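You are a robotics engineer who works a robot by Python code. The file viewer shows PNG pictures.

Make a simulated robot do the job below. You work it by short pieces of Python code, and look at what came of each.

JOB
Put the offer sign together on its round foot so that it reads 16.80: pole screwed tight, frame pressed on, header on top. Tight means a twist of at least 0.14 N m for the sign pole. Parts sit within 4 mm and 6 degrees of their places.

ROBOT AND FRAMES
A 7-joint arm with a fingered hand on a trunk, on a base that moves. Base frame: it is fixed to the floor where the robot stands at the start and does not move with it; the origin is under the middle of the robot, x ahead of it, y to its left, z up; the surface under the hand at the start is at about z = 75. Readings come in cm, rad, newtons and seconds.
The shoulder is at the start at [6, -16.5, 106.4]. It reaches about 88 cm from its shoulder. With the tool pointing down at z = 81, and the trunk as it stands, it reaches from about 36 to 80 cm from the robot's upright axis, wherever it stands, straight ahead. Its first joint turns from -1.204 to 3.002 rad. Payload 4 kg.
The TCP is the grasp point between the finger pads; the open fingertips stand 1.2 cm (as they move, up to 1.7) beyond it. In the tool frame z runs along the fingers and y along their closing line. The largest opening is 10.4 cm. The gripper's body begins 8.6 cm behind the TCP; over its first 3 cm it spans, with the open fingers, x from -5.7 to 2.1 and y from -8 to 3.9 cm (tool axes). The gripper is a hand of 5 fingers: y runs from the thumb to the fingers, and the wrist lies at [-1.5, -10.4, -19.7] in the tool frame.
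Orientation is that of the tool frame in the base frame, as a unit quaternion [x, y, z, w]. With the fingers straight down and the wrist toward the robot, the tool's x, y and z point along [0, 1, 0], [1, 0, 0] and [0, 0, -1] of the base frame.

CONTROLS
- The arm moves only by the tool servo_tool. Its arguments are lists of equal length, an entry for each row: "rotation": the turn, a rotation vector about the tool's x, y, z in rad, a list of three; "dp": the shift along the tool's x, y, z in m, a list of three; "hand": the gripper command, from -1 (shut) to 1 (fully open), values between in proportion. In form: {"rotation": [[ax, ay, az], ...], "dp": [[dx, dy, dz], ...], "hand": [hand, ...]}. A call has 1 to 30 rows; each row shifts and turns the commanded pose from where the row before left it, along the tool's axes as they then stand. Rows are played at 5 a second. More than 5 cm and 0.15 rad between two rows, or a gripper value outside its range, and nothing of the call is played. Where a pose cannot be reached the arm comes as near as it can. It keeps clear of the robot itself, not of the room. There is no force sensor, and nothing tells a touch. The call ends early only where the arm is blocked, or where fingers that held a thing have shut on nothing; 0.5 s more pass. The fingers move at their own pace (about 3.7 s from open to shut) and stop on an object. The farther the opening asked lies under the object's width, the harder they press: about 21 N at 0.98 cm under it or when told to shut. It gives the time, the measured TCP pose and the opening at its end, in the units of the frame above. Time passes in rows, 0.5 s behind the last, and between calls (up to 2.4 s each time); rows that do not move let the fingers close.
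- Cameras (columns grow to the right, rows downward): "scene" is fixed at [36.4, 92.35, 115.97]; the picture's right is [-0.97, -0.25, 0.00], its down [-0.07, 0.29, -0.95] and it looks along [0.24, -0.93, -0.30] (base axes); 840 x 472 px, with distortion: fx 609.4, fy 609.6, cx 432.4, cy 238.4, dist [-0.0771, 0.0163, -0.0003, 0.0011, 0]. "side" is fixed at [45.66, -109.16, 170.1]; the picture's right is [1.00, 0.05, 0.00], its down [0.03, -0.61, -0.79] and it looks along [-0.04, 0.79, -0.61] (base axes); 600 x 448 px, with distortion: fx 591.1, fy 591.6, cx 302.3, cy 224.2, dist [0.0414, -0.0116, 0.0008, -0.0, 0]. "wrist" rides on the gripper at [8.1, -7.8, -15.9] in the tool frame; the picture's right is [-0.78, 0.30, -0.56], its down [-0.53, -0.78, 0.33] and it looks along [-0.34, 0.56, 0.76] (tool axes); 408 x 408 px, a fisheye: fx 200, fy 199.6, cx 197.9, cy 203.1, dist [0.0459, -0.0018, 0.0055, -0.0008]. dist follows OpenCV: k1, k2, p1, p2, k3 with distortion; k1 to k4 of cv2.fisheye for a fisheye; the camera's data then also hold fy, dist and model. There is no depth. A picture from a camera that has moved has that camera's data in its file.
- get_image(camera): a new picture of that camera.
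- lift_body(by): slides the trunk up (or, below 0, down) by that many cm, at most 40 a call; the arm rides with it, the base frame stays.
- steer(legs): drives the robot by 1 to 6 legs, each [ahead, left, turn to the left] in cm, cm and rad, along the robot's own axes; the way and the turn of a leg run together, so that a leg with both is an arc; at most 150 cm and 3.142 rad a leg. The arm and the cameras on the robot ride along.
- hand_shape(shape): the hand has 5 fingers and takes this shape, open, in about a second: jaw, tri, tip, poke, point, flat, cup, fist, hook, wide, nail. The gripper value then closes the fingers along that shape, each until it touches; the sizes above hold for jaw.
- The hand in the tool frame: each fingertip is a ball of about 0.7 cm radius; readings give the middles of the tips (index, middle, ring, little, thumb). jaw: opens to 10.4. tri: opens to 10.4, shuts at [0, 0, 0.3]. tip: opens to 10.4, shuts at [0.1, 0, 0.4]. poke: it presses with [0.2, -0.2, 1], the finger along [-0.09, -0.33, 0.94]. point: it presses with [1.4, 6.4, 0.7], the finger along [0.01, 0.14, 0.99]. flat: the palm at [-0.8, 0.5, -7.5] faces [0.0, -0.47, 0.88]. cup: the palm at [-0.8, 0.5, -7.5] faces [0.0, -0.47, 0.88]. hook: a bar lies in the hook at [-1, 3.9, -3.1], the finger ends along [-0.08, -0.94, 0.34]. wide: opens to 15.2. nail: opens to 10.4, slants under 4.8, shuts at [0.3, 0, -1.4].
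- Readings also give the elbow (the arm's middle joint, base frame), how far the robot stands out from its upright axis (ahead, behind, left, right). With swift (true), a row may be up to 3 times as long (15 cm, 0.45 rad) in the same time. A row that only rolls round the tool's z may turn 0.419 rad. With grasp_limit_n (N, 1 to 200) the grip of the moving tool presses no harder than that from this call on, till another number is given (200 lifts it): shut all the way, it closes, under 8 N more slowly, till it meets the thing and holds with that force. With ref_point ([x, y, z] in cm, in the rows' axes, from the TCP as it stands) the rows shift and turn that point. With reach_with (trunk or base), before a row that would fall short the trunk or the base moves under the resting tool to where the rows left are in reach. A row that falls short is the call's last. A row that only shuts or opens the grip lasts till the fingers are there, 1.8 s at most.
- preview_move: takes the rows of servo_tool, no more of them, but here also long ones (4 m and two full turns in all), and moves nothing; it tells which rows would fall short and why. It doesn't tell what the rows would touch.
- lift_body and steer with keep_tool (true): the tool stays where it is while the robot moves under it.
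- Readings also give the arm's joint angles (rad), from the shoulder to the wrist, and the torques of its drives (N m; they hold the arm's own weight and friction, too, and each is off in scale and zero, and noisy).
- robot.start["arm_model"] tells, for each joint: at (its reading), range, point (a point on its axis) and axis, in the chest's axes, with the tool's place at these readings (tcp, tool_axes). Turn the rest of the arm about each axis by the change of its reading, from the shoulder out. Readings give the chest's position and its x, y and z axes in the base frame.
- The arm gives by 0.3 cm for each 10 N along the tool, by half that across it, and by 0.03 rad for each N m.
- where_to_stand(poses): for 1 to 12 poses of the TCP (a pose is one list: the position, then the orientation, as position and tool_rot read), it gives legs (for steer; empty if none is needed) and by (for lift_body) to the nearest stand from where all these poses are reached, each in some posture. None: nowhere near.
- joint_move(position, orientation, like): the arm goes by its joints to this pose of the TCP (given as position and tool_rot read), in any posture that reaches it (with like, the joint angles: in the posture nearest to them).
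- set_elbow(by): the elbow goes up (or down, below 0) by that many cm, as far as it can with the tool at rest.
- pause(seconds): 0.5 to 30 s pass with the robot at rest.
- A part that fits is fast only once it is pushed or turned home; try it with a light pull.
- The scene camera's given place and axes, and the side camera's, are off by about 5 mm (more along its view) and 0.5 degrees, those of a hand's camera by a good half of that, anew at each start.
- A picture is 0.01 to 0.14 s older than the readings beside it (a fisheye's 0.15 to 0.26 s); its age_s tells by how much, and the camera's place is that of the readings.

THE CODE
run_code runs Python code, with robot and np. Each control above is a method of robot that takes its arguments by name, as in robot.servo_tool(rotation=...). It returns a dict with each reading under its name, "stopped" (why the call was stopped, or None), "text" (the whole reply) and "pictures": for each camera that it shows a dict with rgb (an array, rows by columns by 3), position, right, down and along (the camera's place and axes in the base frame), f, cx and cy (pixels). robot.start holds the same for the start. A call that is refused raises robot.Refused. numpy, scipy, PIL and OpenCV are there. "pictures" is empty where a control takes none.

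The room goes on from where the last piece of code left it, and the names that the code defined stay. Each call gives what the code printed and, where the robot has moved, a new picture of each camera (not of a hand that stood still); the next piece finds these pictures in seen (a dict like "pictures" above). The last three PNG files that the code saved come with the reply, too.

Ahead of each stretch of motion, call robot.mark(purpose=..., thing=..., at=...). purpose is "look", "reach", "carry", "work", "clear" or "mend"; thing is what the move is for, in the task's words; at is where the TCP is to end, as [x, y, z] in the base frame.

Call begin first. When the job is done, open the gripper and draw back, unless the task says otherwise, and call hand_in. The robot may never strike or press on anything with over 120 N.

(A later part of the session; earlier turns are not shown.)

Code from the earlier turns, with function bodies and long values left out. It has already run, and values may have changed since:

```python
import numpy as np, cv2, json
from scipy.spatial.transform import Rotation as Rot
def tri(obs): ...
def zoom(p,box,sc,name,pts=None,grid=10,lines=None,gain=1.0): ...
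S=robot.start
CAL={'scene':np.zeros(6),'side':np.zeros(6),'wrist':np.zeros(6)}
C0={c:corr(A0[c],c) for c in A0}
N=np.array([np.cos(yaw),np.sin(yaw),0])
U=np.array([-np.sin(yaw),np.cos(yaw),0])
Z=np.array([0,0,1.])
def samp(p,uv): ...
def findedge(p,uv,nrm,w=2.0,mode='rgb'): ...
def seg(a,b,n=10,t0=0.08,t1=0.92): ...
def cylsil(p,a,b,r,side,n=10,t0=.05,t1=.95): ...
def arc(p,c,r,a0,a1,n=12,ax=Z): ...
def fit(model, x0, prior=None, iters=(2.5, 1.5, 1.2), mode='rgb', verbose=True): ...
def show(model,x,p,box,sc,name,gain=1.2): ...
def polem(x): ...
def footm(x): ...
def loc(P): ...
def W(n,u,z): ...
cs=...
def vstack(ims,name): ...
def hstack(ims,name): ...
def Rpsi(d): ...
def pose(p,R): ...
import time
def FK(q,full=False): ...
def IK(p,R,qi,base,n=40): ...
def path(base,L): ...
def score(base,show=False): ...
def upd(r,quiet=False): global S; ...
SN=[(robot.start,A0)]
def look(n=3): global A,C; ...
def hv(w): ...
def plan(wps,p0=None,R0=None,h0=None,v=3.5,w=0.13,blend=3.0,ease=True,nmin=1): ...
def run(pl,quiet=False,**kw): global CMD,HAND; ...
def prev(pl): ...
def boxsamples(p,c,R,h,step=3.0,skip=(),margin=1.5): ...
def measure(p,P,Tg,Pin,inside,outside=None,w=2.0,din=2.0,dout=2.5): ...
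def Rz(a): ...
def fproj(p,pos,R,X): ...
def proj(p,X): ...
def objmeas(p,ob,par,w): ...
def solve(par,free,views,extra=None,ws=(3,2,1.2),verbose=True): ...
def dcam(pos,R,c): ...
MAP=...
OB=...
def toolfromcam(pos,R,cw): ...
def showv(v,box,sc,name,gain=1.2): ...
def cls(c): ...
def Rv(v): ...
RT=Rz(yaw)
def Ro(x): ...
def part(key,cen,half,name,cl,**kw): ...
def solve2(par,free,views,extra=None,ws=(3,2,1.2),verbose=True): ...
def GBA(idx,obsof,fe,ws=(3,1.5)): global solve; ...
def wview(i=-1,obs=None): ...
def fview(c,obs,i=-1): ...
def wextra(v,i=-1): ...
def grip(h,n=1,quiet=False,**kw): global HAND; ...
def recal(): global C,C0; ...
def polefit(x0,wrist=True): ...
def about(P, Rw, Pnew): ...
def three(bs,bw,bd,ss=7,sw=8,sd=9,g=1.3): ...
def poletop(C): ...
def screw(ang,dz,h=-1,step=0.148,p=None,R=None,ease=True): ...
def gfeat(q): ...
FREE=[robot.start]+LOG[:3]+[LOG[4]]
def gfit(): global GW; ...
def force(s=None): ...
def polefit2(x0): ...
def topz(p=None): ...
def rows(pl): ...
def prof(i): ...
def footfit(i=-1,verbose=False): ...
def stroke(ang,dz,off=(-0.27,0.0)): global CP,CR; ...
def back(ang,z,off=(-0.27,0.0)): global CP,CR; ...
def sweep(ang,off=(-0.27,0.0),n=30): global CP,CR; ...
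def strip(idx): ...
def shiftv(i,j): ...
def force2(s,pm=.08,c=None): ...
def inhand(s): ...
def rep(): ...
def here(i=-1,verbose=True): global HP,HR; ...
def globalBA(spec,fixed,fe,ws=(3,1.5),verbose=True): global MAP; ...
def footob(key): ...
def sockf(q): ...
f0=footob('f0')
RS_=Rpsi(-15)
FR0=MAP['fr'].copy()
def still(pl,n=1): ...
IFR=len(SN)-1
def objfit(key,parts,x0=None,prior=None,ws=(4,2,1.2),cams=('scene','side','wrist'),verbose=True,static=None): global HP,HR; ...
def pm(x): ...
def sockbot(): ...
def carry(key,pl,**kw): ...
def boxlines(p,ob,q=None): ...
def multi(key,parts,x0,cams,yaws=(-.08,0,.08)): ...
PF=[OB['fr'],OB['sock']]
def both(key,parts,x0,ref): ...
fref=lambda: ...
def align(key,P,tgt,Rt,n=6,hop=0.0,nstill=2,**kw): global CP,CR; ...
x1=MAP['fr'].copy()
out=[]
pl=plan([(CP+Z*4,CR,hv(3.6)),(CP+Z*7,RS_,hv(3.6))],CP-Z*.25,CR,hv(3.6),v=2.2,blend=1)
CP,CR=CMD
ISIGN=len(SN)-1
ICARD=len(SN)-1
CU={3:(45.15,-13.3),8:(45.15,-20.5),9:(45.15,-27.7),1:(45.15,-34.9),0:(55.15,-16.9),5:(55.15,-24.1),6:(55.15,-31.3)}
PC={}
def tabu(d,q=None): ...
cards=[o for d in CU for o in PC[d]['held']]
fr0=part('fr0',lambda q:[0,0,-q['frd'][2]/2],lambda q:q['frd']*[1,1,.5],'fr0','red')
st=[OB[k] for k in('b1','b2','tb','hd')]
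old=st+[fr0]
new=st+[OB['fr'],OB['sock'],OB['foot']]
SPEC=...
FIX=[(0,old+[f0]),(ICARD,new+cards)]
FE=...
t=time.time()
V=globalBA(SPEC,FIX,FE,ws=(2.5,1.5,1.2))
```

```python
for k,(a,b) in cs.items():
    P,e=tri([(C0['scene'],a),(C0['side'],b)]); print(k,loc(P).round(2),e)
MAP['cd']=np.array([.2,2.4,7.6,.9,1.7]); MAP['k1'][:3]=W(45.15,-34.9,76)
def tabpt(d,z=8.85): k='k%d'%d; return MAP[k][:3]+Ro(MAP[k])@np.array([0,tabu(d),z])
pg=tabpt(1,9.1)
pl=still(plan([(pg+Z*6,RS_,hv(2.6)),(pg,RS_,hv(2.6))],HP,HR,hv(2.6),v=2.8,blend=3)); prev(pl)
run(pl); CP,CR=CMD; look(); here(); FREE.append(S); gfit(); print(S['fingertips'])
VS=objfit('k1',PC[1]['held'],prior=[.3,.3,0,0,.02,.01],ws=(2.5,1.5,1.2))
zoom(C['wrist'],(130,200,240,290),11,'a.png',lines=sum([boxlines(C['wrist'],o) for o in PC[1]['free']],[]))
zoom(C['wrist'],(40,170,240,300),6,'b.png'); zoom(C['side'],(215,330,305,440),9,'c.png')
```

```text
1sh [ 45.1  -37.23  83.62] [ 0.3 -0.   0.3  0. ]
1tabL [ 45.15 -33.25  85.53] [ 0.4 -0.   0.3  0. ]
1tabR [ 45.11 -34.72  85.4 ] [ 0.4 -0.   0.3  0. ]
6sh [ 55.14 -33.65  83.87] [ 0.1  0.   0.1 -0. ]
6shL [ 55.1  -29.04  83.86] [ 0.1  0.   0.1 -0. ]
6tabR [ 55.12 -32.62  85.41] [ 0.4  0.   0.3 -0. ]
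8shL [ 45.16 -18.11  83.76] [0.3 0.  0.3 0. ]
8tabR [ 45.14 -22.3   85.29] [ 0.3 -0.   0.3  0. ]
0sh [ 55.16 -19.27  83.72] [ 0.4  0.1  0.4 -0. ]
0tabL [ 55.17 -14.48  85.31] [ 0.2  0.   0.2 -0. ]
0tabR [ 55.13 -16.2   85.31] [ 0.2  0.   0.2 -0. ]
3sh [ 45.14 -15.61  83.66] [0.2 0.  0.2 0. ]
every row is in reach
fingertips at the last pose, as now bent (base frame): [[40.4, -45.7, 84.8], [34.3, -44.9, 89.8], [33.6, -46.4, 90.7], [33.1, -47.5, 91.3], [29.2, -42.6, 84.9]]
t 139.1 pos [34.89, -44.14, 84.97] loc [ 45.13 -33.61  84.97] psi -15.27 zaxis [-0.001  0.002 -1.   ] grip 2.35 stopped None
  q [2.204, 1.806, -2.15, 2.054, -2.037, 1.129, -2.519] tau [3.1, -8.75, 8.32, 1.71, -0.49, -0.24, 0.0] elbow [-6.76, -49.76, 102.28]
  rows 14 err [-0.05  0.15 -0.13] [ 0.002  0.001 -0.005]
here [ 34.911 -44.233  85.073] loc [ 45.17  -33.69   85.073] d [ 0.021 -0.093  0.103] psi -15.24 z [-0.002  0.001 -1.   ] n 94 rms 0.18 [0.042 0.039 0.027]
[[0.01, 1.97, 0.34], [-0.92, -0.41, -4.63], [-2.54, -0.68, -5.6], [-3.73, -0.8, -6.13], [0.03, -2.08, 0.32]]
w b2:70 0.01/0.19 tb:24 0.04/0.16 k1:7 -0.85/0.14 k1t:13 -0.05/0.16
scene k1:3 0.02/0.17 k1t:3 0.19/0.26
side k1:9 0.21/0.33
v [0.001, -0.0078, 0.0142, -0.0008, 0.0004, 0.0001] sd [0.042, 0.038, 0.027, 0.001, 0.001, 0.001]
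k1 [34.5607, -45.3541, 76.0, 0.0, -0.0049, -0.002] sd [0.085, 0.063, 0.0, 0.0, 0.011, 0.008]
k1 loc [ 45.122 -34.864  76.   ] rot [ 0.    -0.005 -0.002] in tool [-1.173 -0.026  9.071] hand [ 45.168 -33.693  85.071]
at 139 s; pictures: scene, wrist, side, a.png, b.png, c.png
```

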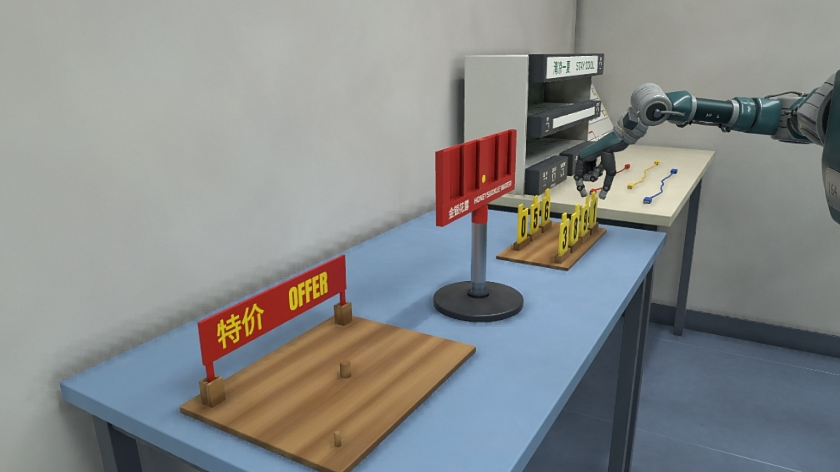

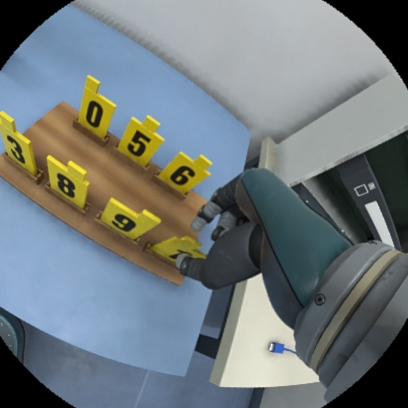

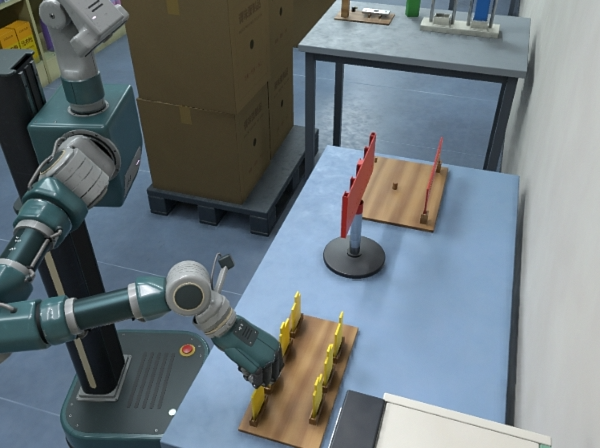

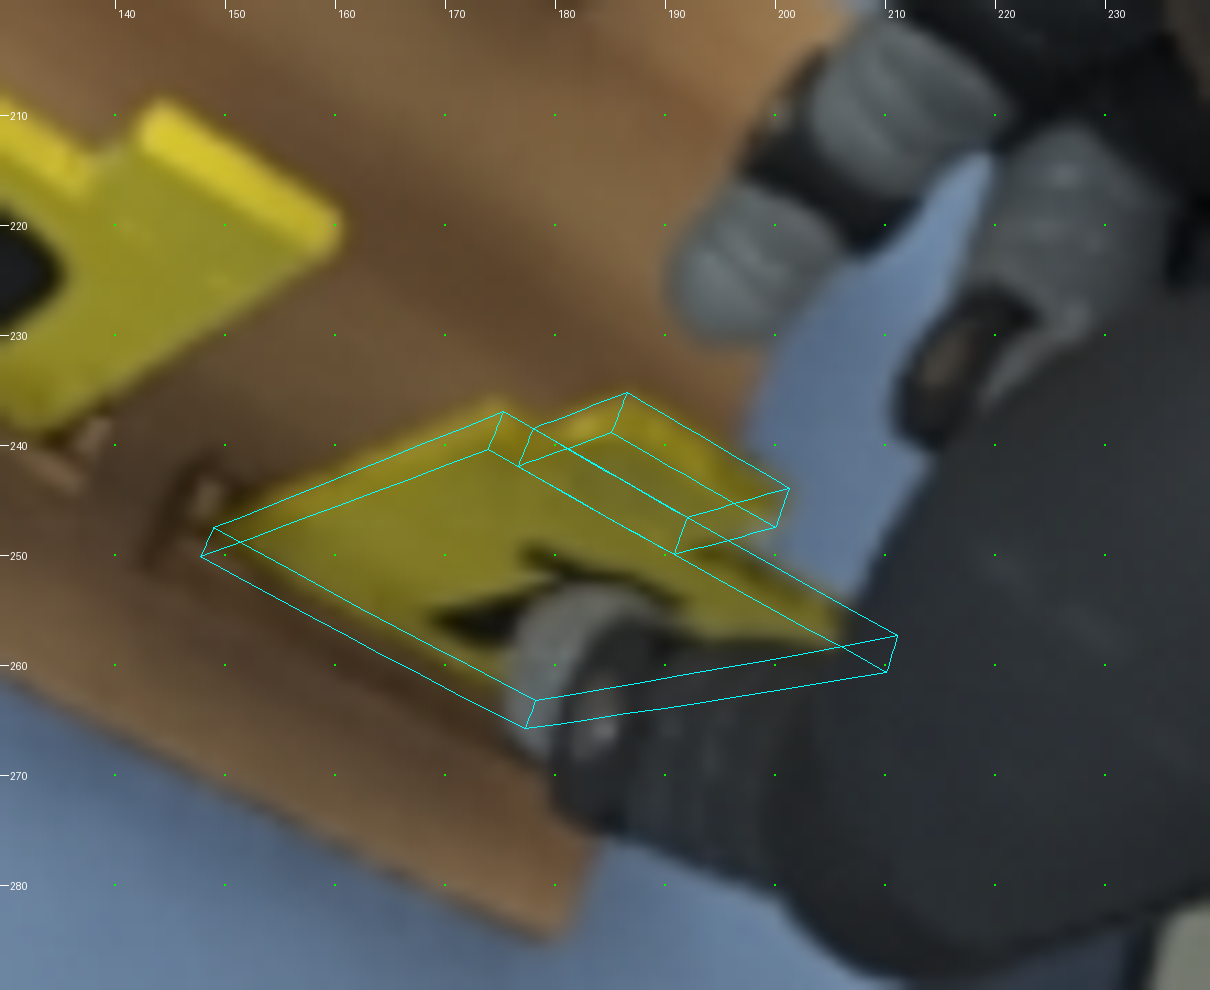

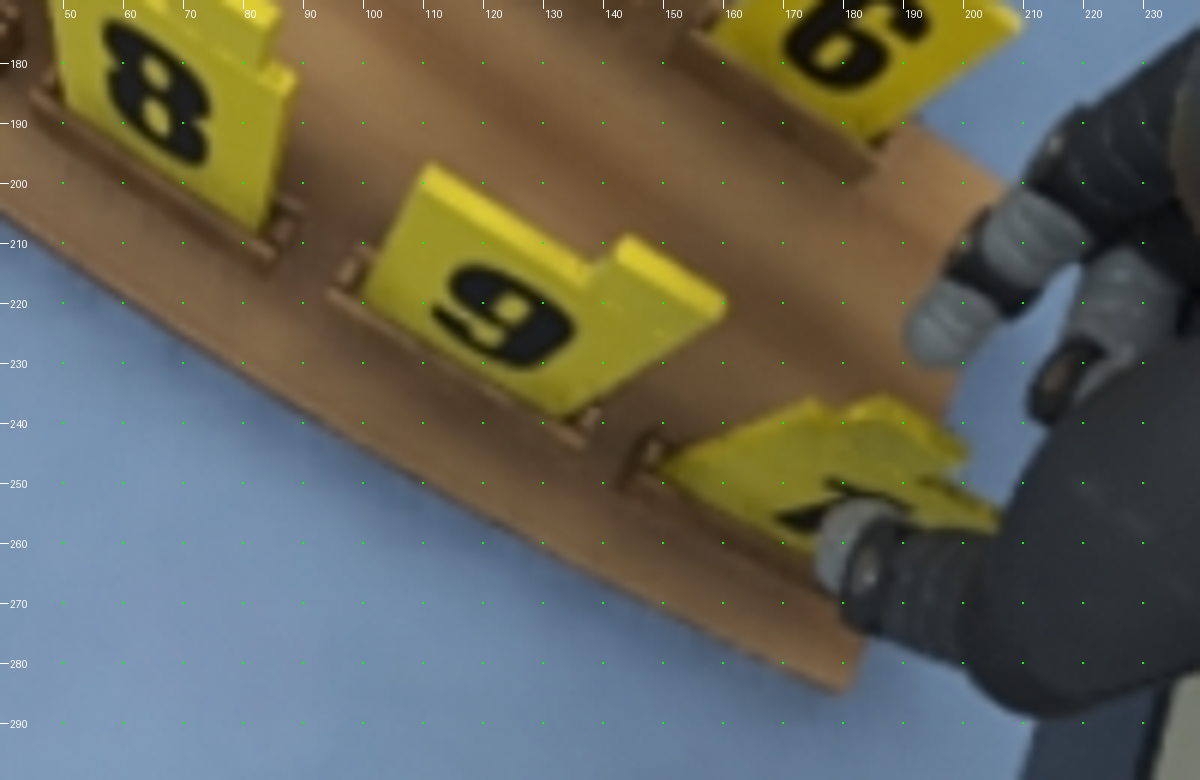

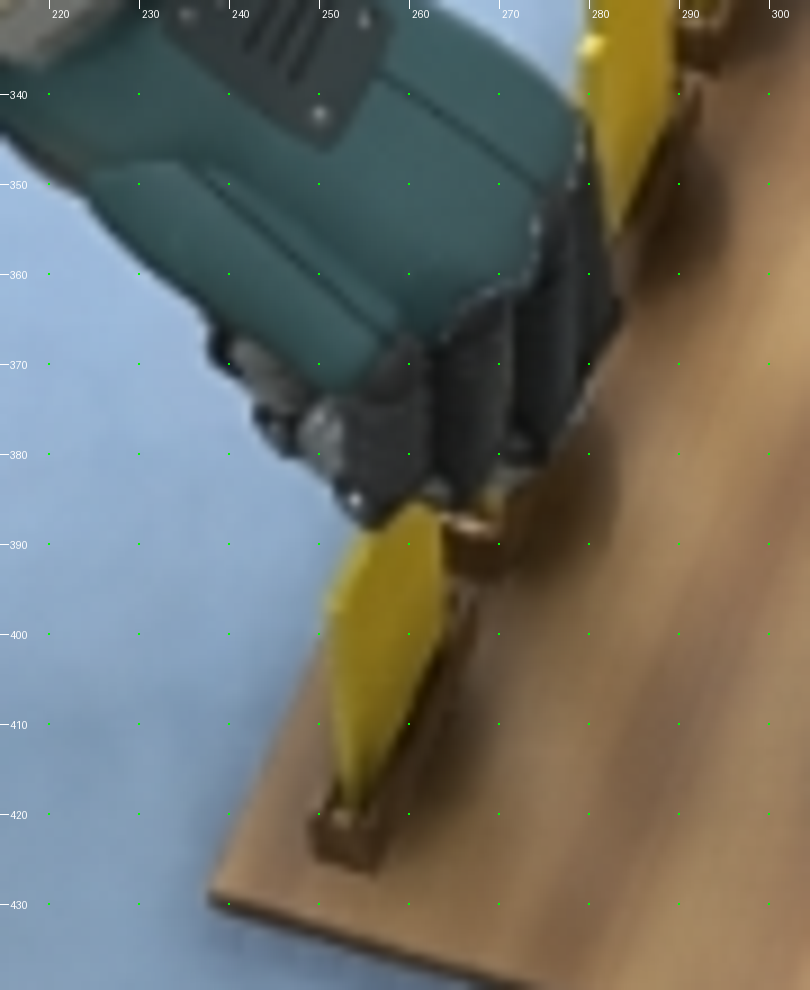

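```python
def cls(c):
    r,g,b=c[...,0],c[...,1],c[...,2]; mx=c.max(-1)
    return dict(blue=(b>r+24)&(b>105)&(g>r+6),wood=(r>b+12)&(g>.56*r)&(g<.9*r)&(b>.3*r),red=(r>1.45*g)&(r>1.3*b)&(r>55)&(g<b*1.45+8),yellow=(g>.74*r)&(b<.72*r)&(r>70)&(g-b>2.2*(r-g))&(g-b>32),dark=(mx<125)&(mx-c.min(-1)<32),any=mx>-1)
IC1=len(SN)-1
v=wview(-1,[OB['b2'],OB['tb']]+cards); fe={'v':None,'cd':[.1,.2,.3,.2,.3]}
for d in CU: fe['k%d'%d]=[.06,.2,0,0,.02,.01]
q=solve(MAP,fe,[v],wextra(v),(2.5,1.5,1.2),True)
for k in fe: MAP[k]=q[k]
HP,HR=toolfromcam(*v['cam'](q),CAL['wrist']); print(loc(HP))
for d in CU: print(d,loc(MAP['k%d'%d][:3]),loc(tabpt(d)))
zoom(v['pp'],(30,65,225,275),6,'a.png',lines=sum([boxlines(v['pp'],o) for d in CU for o in PC[d]['free']],[]),grid=0)
```

```text
w b2:71 0.01/0.20 tb:24 -0.01/0.16 k3:20 -0.04/0.25 k3t:12 0.01/0.06 k8:27 -0.01/0.19 k8t:13 0.11/0.23 k9:11 0.03/0.08 k9t:10 0.10/0.35 k1:11 -0.06/0.18 k1t:13 0.04/0.59 k0:32 0.06/0.14 k0t:17 -0.05/0.14 k5:30 -0.10/0.15 k5t:12 0.35/0.47 k6:29 -0.01/0.17 k6t:15 0.02/0.11
v [0.0339, 0.0102, 0.0227, -0.0011, 0.0009, -0.0001] sd [0.041, 0.038, 0.026, 0.001, 0.001, 0.001]
cd [0.1898, 2.3393, 7.7955, 0.8298, 1.6063] sd [0.025, 0.016, 0.068, 0.021, 0.025]
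k3 [40.1607, -24.3634, 76.0, 0.0, 0.0008, 0.001] sd [0.048, 0.049, 0.0, 0.0, 0.006, 0.008]
k8 [38.2905, -31.2199, 76.0, 0.0, 0.0033, -0.0053] sd [0.05, 0.034, 0.0, 0.0, 0.007, 0.007]
k9 [36.3436, -38.5088, 76.0, 0.0, 0.0014, -0.0019] sd [0.053, 0.109, 0.0, 0.0, 0.008, 0.008]
k1 [34.5777, -45.1627, 76.0, 0.0, -0.0055, -0.0046] sd [0.052, 0.069, 0.0, 0.0, 0.007, 0.009]
k0 [48.928, -30.4161, 76.0, 0.0, 0.0005, -0.0001] sd [0.054, 0.037, 0.0, 0.0, 0.009, 0.008]
k5 [46.9795, -37.3451, 76.0, 0.0, 0.0096, -0.0006] sd [0.056, 0.034, 0.0, 0.0, 0.01, 0.009]
k6 [45.1545, -44.3218, 76.0, 0.0, 0.0036, 0.0012] sd [0.054, 0.044, 0.0, 0.0, 0.009, 0.009]
[ 45.169 -33.721  85.073]
3 [ 45.098 -13.139  76.   ] [ 45.104 -12.636  84.85 ]
8 [ 45.066 -20.246  76.   ] [ 45.089 -21.42   84.85 ]
9 [ 45.072 -27.79   76.   ] [ 45.082 -29.3    84.85 ]
1 [ 45.088 -34.674  76.   ] [ 45.045 -33.5    84.85 ]
0 [ 55.133 -16.716  76.   ] [ 55.137 -15.207  84.85 ]
5 [ 55.044 -23.913  76.   ] [ 55.129 -24.081  84.85 ]
6 [ 55.087 -31.125  76.   ] [ 55.12  -31.628  84.85 ]
at 139 s; pictures: a.png
```

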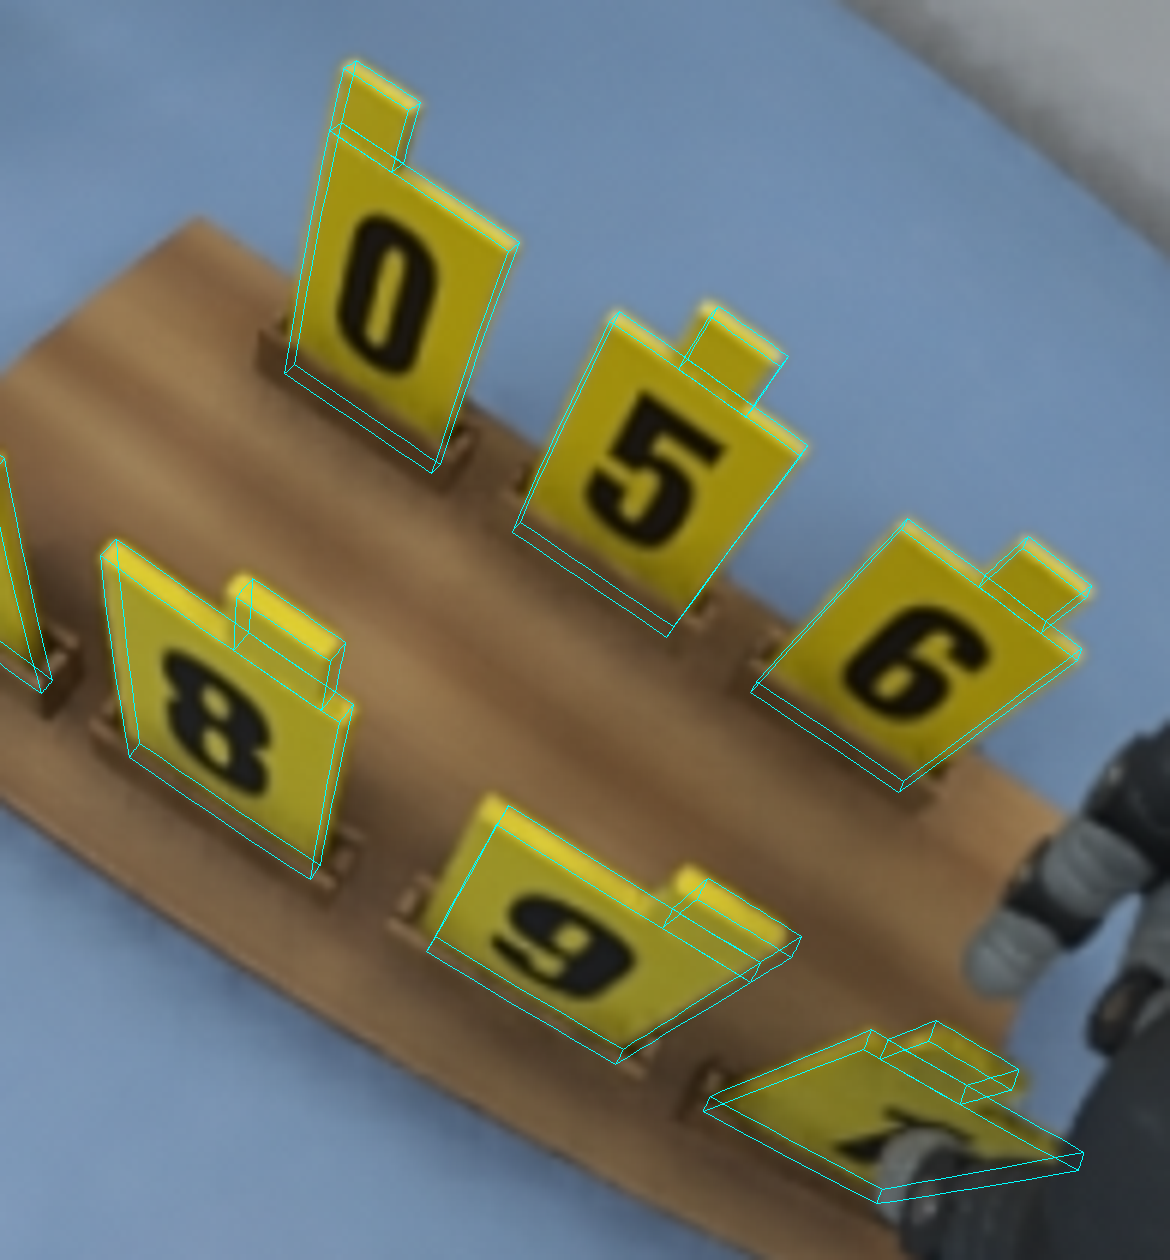

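```python
MAP['cd']=np.array([.2,2.35,7.8,.85,1.6])
SLOT={1:9.24,6:3.72,8:-3.72,0:-9.24}
def mouth(d): return MAP['fr'][:3]+Ro(MAP['fr'])[:,1]*SLOT[d]
def RF(): return RT@Rz(MAP['fr'][5])
def pinch(d,du=0.0):
    global CP,CR
    pg=tabpt(d,8.98)+U*du
    run(((HP,HR),[(pg,RS_,hv(1.8)),(pg,RS_,-1)]),grasp_limit_n=8); CP,CR=CMD; print(S['fingertips']); look()
    k='k%d'%d; vs=objfit(k,PC[d]['held'],prior=[.2,.2,.05,.01,.05,.1],ws=(3,2,1.2),verbose=False)
    zoom(C['wrist'],(130,200,240,290),9,'a.png',lines=sum([boxlines(C['wrist'],o) for o in PC[d]['free']],[]))
pinch(1,-0.15)
```

```text
t 141.2 pos [34.78, -44.13, 84.92] loc [ 45.02 -33.62  84.92] psi -15.27 zaxis [-0.001  0.002 -1.   ] grip 0.02 stopped None
  q [2.203, 1.808, -2.15, 2.059, -2.04, 1.131, -2.515] tau [3.49, -8.42, 8.53, 1.66, -0.4, -0.32, -0.06] elbow [-6.76, -49.76, 102.28]
  rows 2 err [-0.02  0.04 -0.06] [ 0.002  0.001 -0.005]
[[0.01, 0.82, 0.45], [-0.85, -0.45, -5.33], [-2.48, -0.69, -6.14], [-3.56, -0.69, -6.78], [-0.05, -0.68, 0.35]]
k1 loc [ 45.058 -34.659  75.999] rot [-0.001  0.024  0.04 ] in tool [-1.117  0.014  9.033] hand [ 45.061 -33.553  85.034]
at 141 s; pictures: scene, wrist, side, a.png
```

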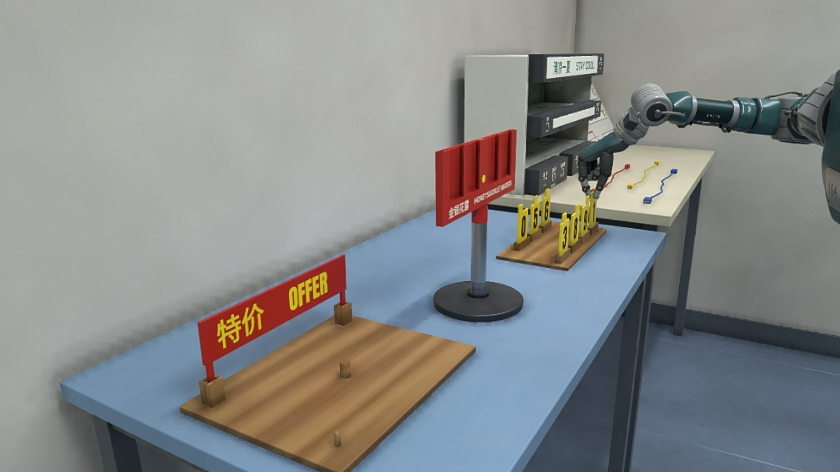

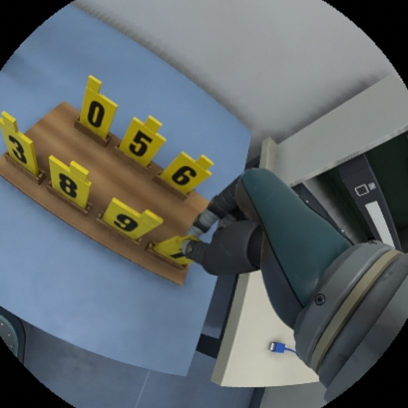

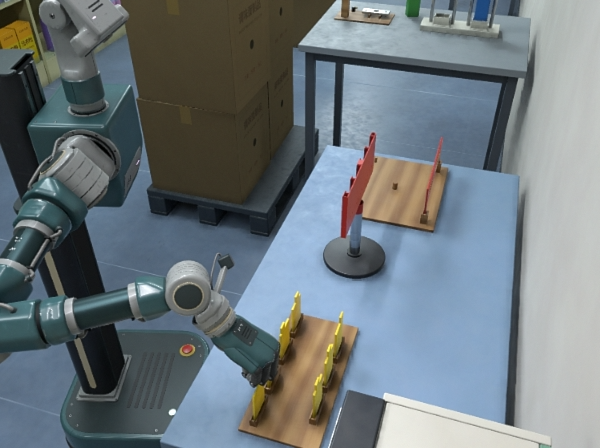

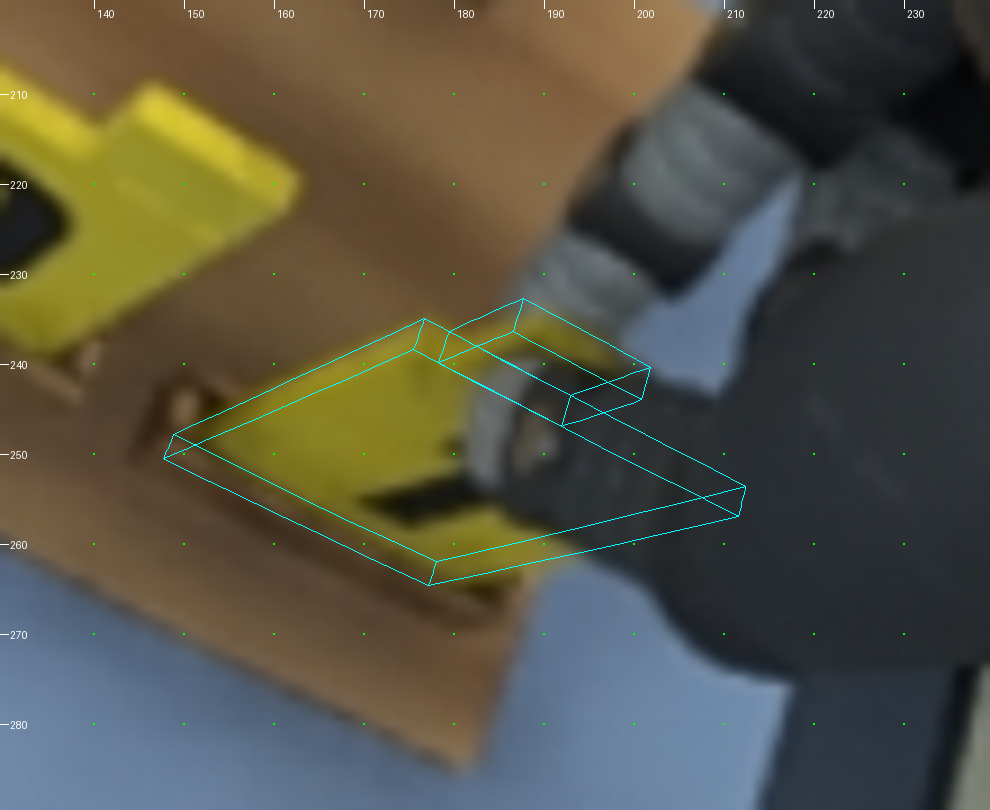

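```python
def tocarry(d,Rh=None,offs=np.zeros(3)):
    global CP,CR
    k='k%d'%d; Rh=Rz(MAP['fr'][5])@RS_ if Rh is None else Rh; ph=HR.T@(MAP[k][:3]-HP); ph[1]=0.05
    pe=mouth(d)+Z*0.9-Rz(MAP['fr'][5])@RS_@ph+offs; l=loc(HP); le=loc(pe)
    robot.mark(purpose='carry',thing='digit card %d'%d,at=[float(a) for a in pe-Z*8.3])
    wps=[(HP+Z*(15 if d in(1,6,8) else 8),HR,-1),(W((l[0]+le[0])/2,-7,114.2),Rh,-1),(W(le[0],le[1],114.6),Rh,-1),(pe,Rh,-1)]
    pl=still(plan(wps,HP,HR,v=3.6,blend=4.5)); prev(pl); MAP[k][3:]=0
    carry(k,pl); CP,CR=CMD; print(S['fingertips'])
def cref(d): return lambda:Ro(MAP['fr']).T@(MAP['k%d'%d][:3]-mouth(d))
def cview(d):
    P=mouth(d)+Z*4
    for c,nm,(w,h),sc in(('scene','a.png',(45,60),9),('side','b.png',(35,45),11),('wrist','c.png',(50,40),11)):
        u,v=proj(C[c],P)[0].round().astype(int)
        zoom(C[c],(u-w,v-h,u+w,v+h),sc,nm,lines=sum([boxlines(C[c],o) for o in PC[d]['free']],[]))
tocarry(1)
VS=objfit('k1',PC[1]['free'],ws=(6,4,3,2,1.2)); print(cref(1)()); cview(1)
```

```text
every row is in reach
fingertips at the last pose, as now bent (base frame): [[55.7, 9.5, 111.8], [54.3, 8.9, 117.5], [53.6, 7.4, 118.3], [53.3, 6.3, 118.9], [54.3, 9.8, 111.9]]
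t 146.6 pos [55.06, 9.65, 112.29] loc [ 50.69  23.57 112.29] psi -14.22 zaxis [ 0.007  0.001 -1.   ] grip 0.02 stopped None
  q [2.169, 0.012, -1.765, 1.007, -1.587, 1.517, -1.932] tau [17.62, 2.71, 5.87, -2.98, -0.72, -0.01, -0.05] elbow [25.71, -14.57, 125.31]
  rows 25 err [-0.34  0.24 -0.04] [ 0.001 -0.007  0.008]
[[0.08, 0.85, 0.41], [-0.92, -0.2, -5.84], [-2.48, -0.39, -6.48], [-3.68, -0.6, -6.99], [0.15, -0.42, 0.35]]
w b1:58 -0.07/0.15 b2:30 -0.00/0.19 tb:52 0.02/0.14 foot:28 -0.06/0.13 fr:52 0.04/0.27 hd:53 0.02/0.14 k1:31 0.08/0.43 k1t:5 0.58/0.17
scene k1:52 -0.14/0.31 k1t:7 -0.18/0.19
side k1:25 0.50/0.38 k1t:4 0.07/0.23
v [-0.0326, 0.1111, -0.0726, 0.0002, -0.0003, 0.0013] sd [0.04, 0.028, 0.036, 0.001, 0.001, 0.001]
k1 [54.7397, 8.5725, 103.2222, 0.0166, 0.0185, 0.0157] sd [0.022, 0.065, 0.035, 0.011, 0.006, 0.006]
k1 loc [ 50.656  22.448 103.222] rot [0.017 0.018 0.016] in tool [-1.037 -0.054  9.06 ] hand [ 50.649  23.495 112.282]
[-0.474  0.142  0.826]
at 147 s; pictures: scene, wrist, side, a.png, b.png, c.png
```

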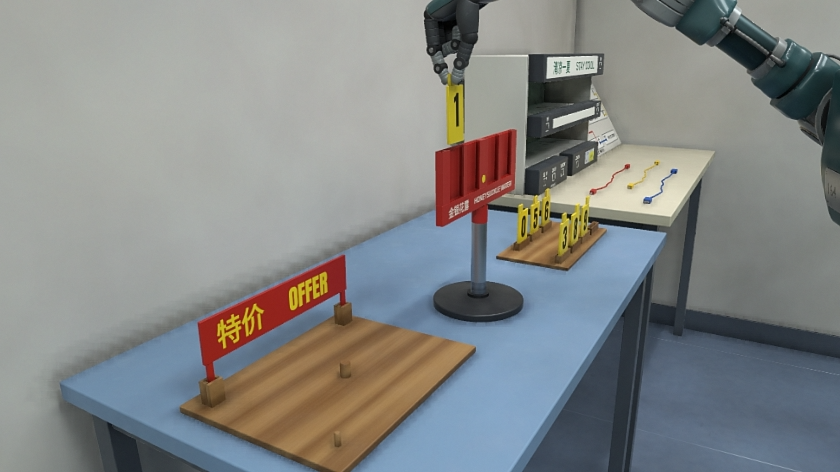

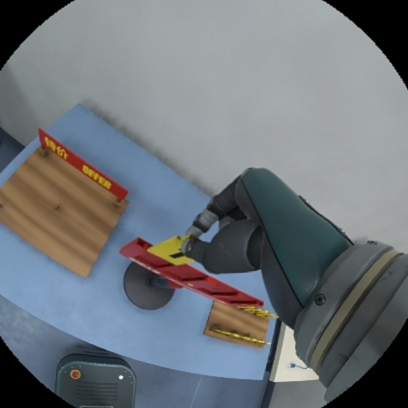

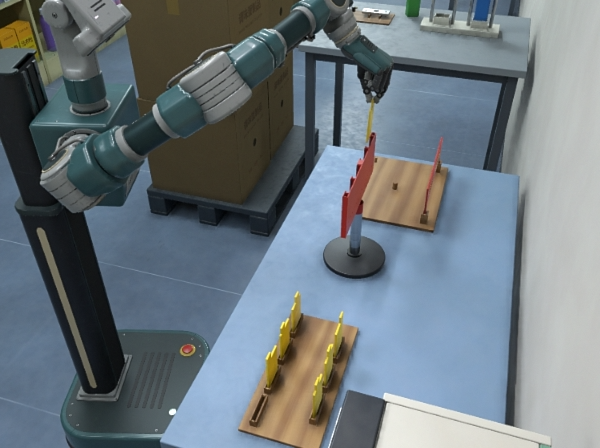

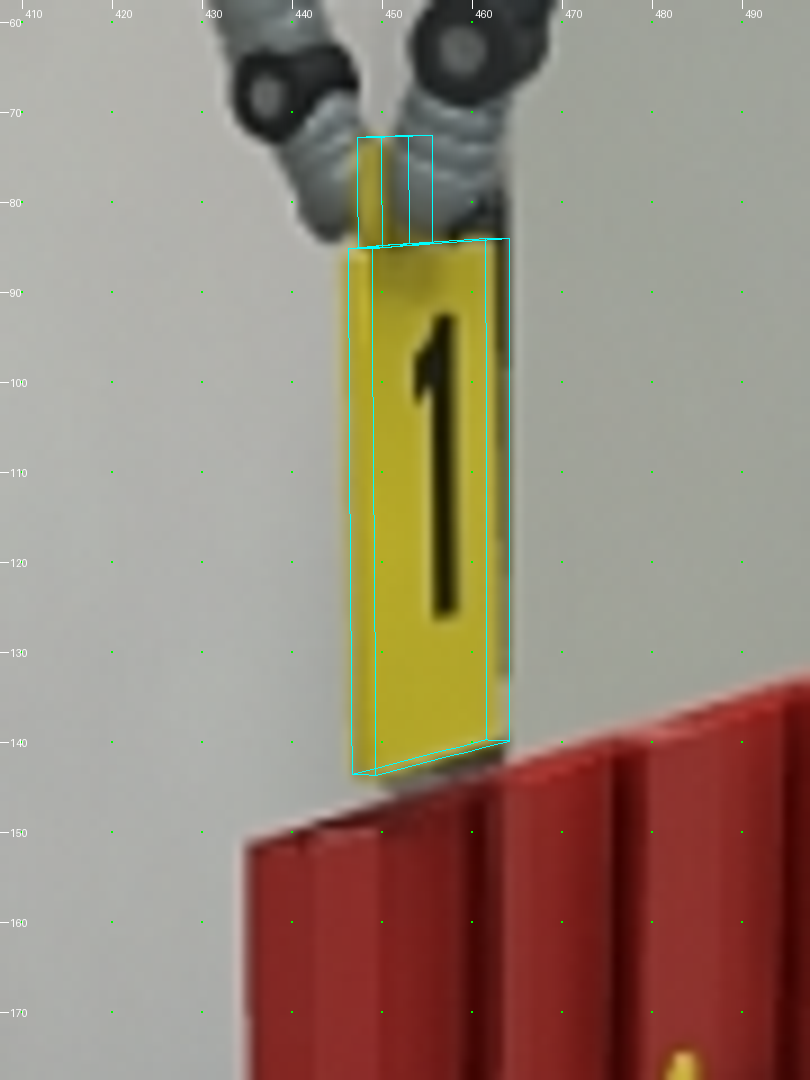

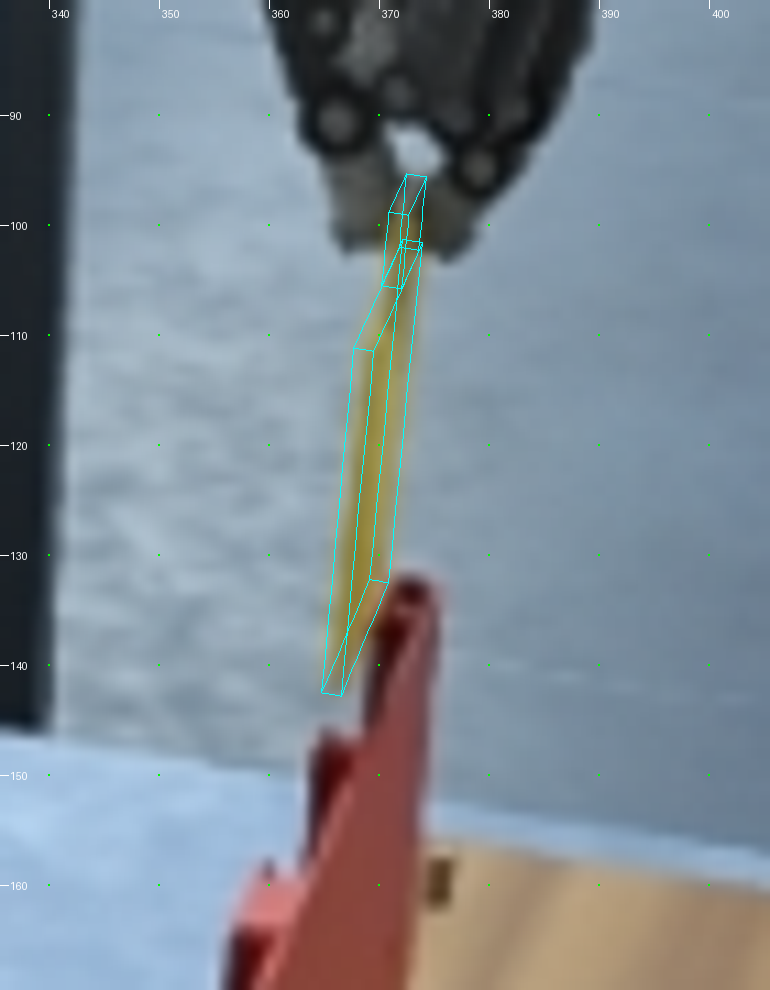

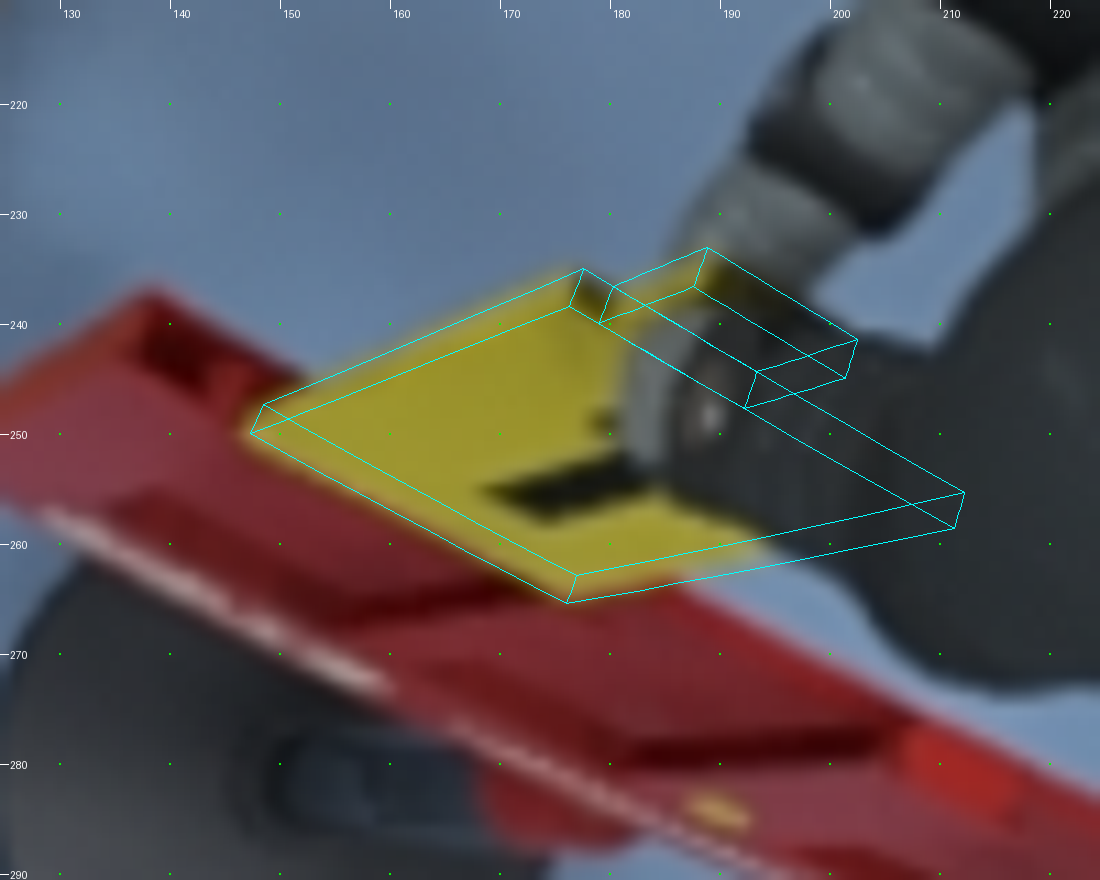

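```python
CPRI=[1,1,1,.012,.1,.1]
def cfit(d,ws=(4,3,2,1.2),parts='free',verbose=False):
    vs=objfit('k%d'%d,PC[d][parts],prior=CPRI,ws=ws,verbose=verbose); print('card - mouth',cref(d)(),[(len(v['r']),v['r'].std().round(2)) for v in vs]); return vs
MAP['k1'][3]=0; cfit(1)
align('k1',MAP['k1'][:3].copy(),mouth(1)+Z*.3,RF(),n=3,nstill=1); cfit(1); cview(1)
```

```text
k1 loc [ 50.661  22.415 103.22 ] rot [0.005 0.014 0.013] in tool [-1.073 -0.052  9.061] hand [ 50.654  23.498 112.28 ]
card - mouth [-0.468  0.109  0.824] [(307, np.float64(0.24)), (58, np.float64(0.21)), (28, np.float64(0.41))]
t 147.6 pos [55.41, 9.4, 111.64] loc [ 51.09  23.42 111.64] psi -14.79 zaxis [ 0.018 -0.007 -1.   ] grip 0.02 stopped None
  q [2.166, 0.016, -1.775, 1.023, -1.599, 1.51, -1.913] tau [17.23, 3.31, 5.86, -3.09, -0.72, -0.02, -0.07] elbow [25.82, -14.52, 125.17]
  rows 4 err [ 0.08 -0.04 -0.11] [ 0.004 -0.001 -0.002]
k1 loc [ 51.048  22.464 102.662] rot [0.008 0.007 0.047] in tool [-1.007 -0.079  9.117] hand [ 50.956  23.496 111.776]
card - mouth [-0.081  0.157  0.266] [(306, np.float64(0.22)), (57, np.float64(0.22)), (33, np.float64(0.19))]
at 148 s; pictures: scene, wrist, side, a.png, b.png, c.png
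```

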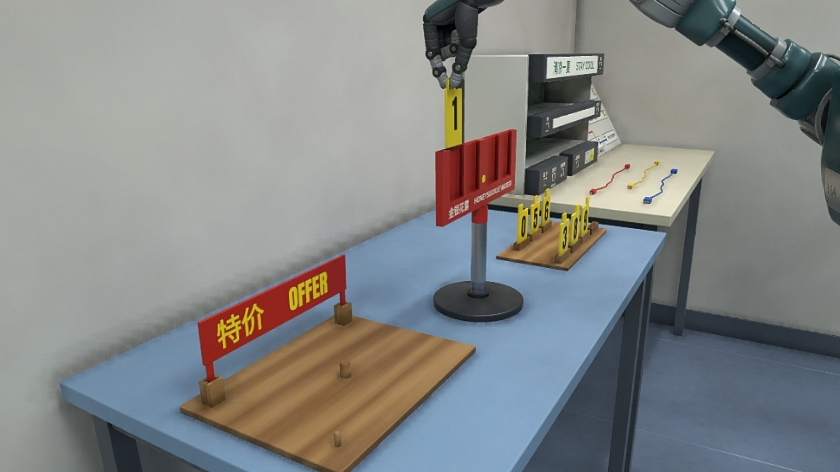

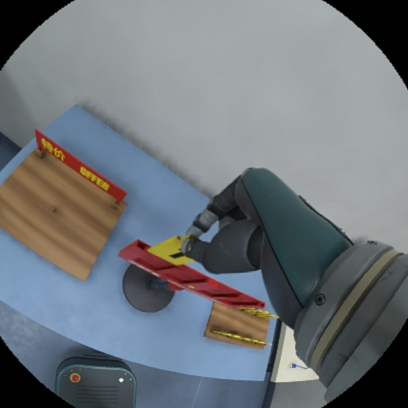

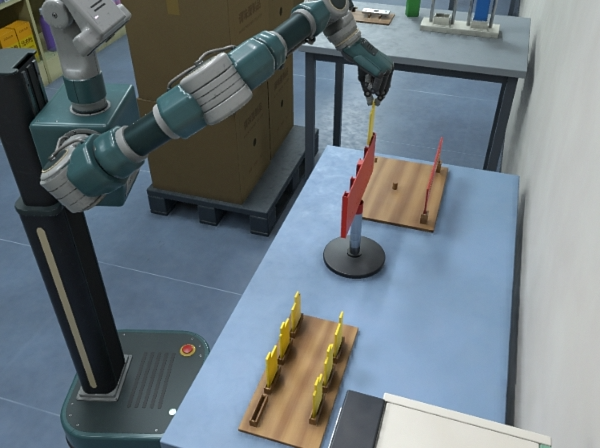

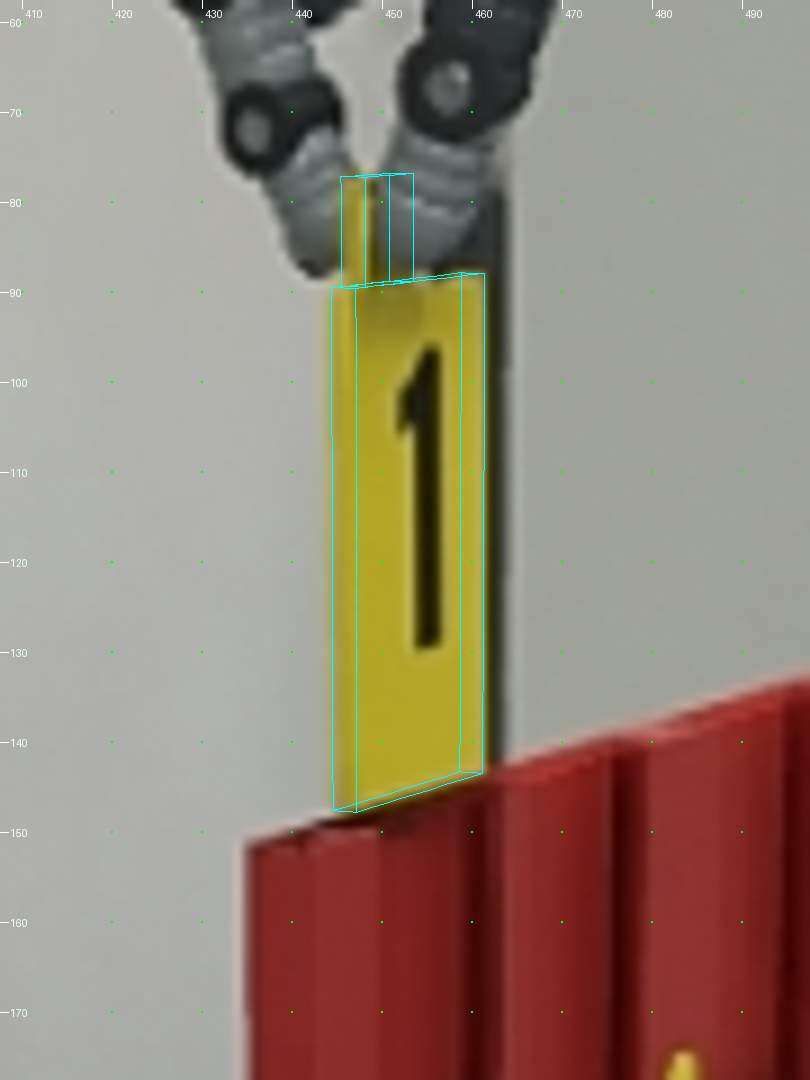

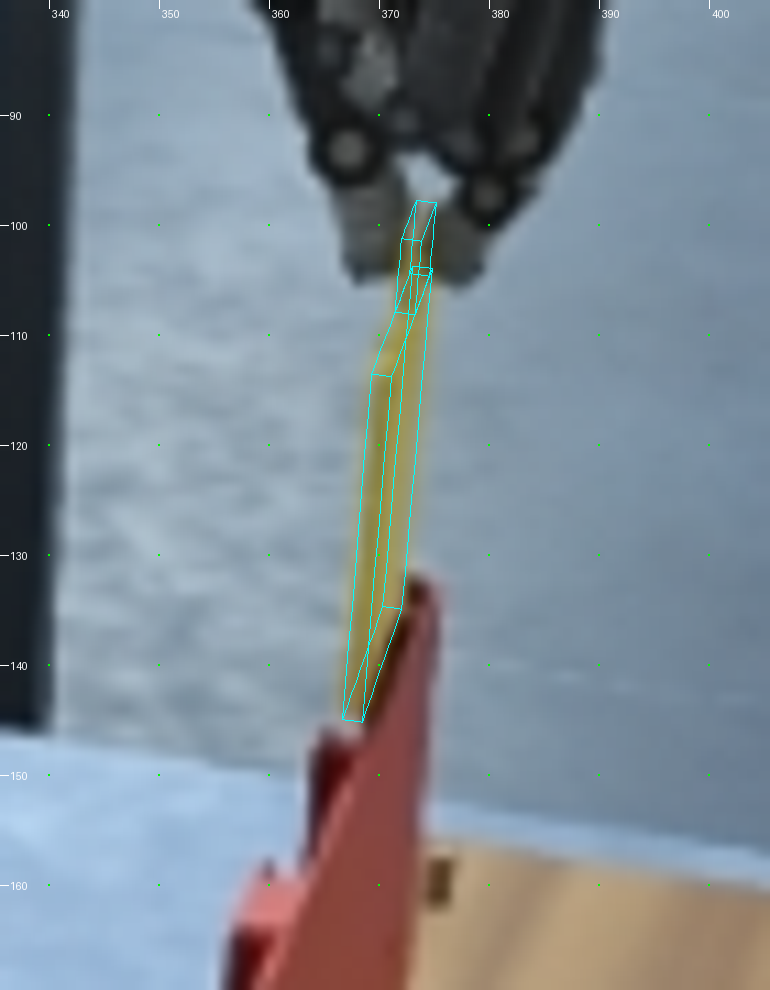

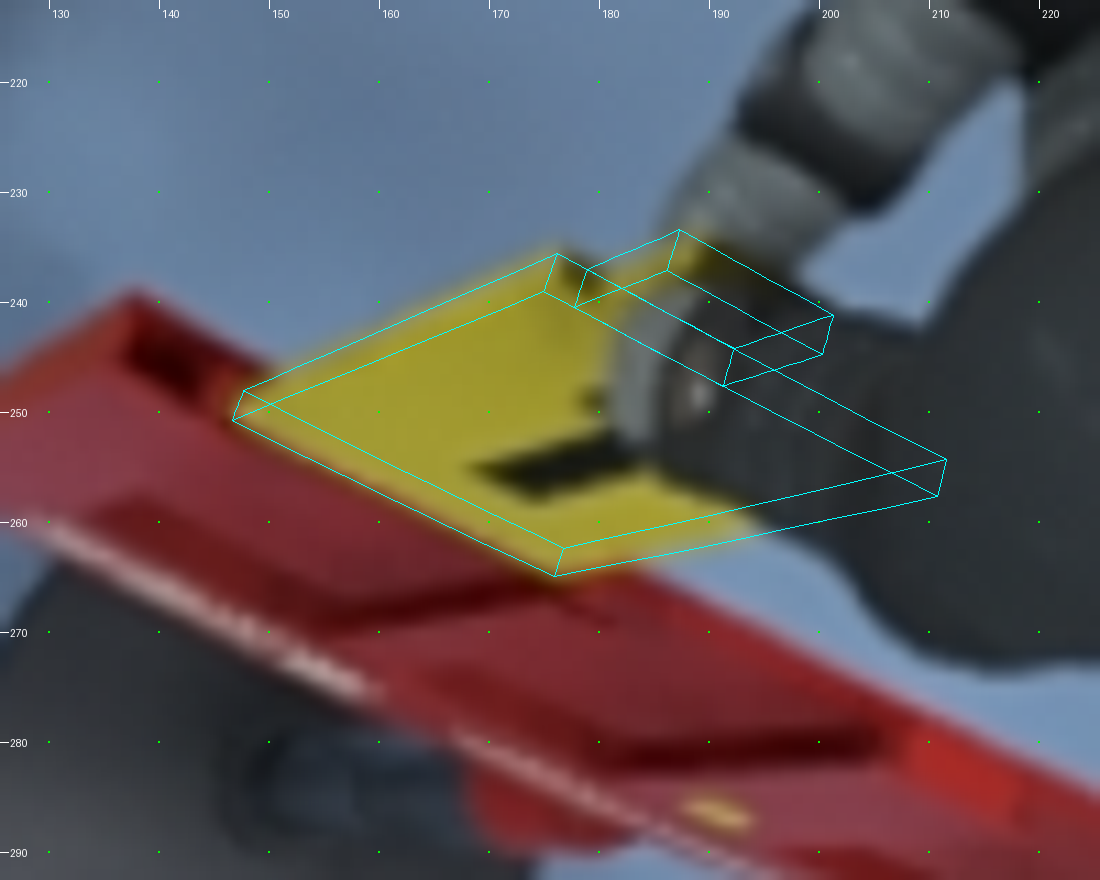

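```python
def feed(d,depths,g=0.8):
    global CP,CR
    k='k%d'%d; P=MAP[k][:3].copy(); rv=Rot.from_matrix(RF()@Ro(MAP[k]).T).as_rotvec()*g; seq=[]
    for z in depths:
        p,R=about(P,Rv(rv),mouth(d)+0.03*N-Z*z); seq.append((p,R,-1))
    carry(k,still(((HP,HR),seq))); CP,CR=CMD; force(); print(S['fingertips'])
feed(1,[-.25,-.05,.25,.6,1.0]); cfit(1,parts='held'); cview(1)
```

```text
t 148.9 pos [55.17, 9.49, 110.53] loc [ 50.83  23.45 110.53] psi -16.82 zaxis [ 0.017 -0.02  -1.   ] grip 0.02 stopped None
  q [2.155, 0.005, -1.792, 1.031, -1.611, 1.518, -1.869] tau [16.94, 2.55, 5.75, -3.15, -0.8, -0.03, -0.03] elbow [25.78, -14.28, 124.95]
  rows 6 err [-0.2   0.1   0.03] [-0.004  0.003 -0.004]
  resid [-0.04 -0.97 -0.21 -0.08 -0.17 -0.03 -0.03] F on things [ 0.7  1.3 -0.2] M [-0.34 -0.03 -0.14]
[[0.08, 0.85, 0.41], [-0.92, -0.2, -5.84], [-2.48, -0.39, -6.48], [-3.68, -0.6, -6.99], [0.07, -0.48, 0.29]]
k1 loc [ 51.16   22.301 101.485] rot [0.001 0.001 0.028] in tool [-1.052  0.021  9.241] hand [ 50.974  23.491 110.708]
card - mouth [ 0.031 -0.007 -0.911] [(281, np.float64(0.22)), (43, np.float64(0.25)), (25, np.float64(0.27))]
at 149 s; pictures: scene, wrist, side, a.png, b.png, c.png
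```

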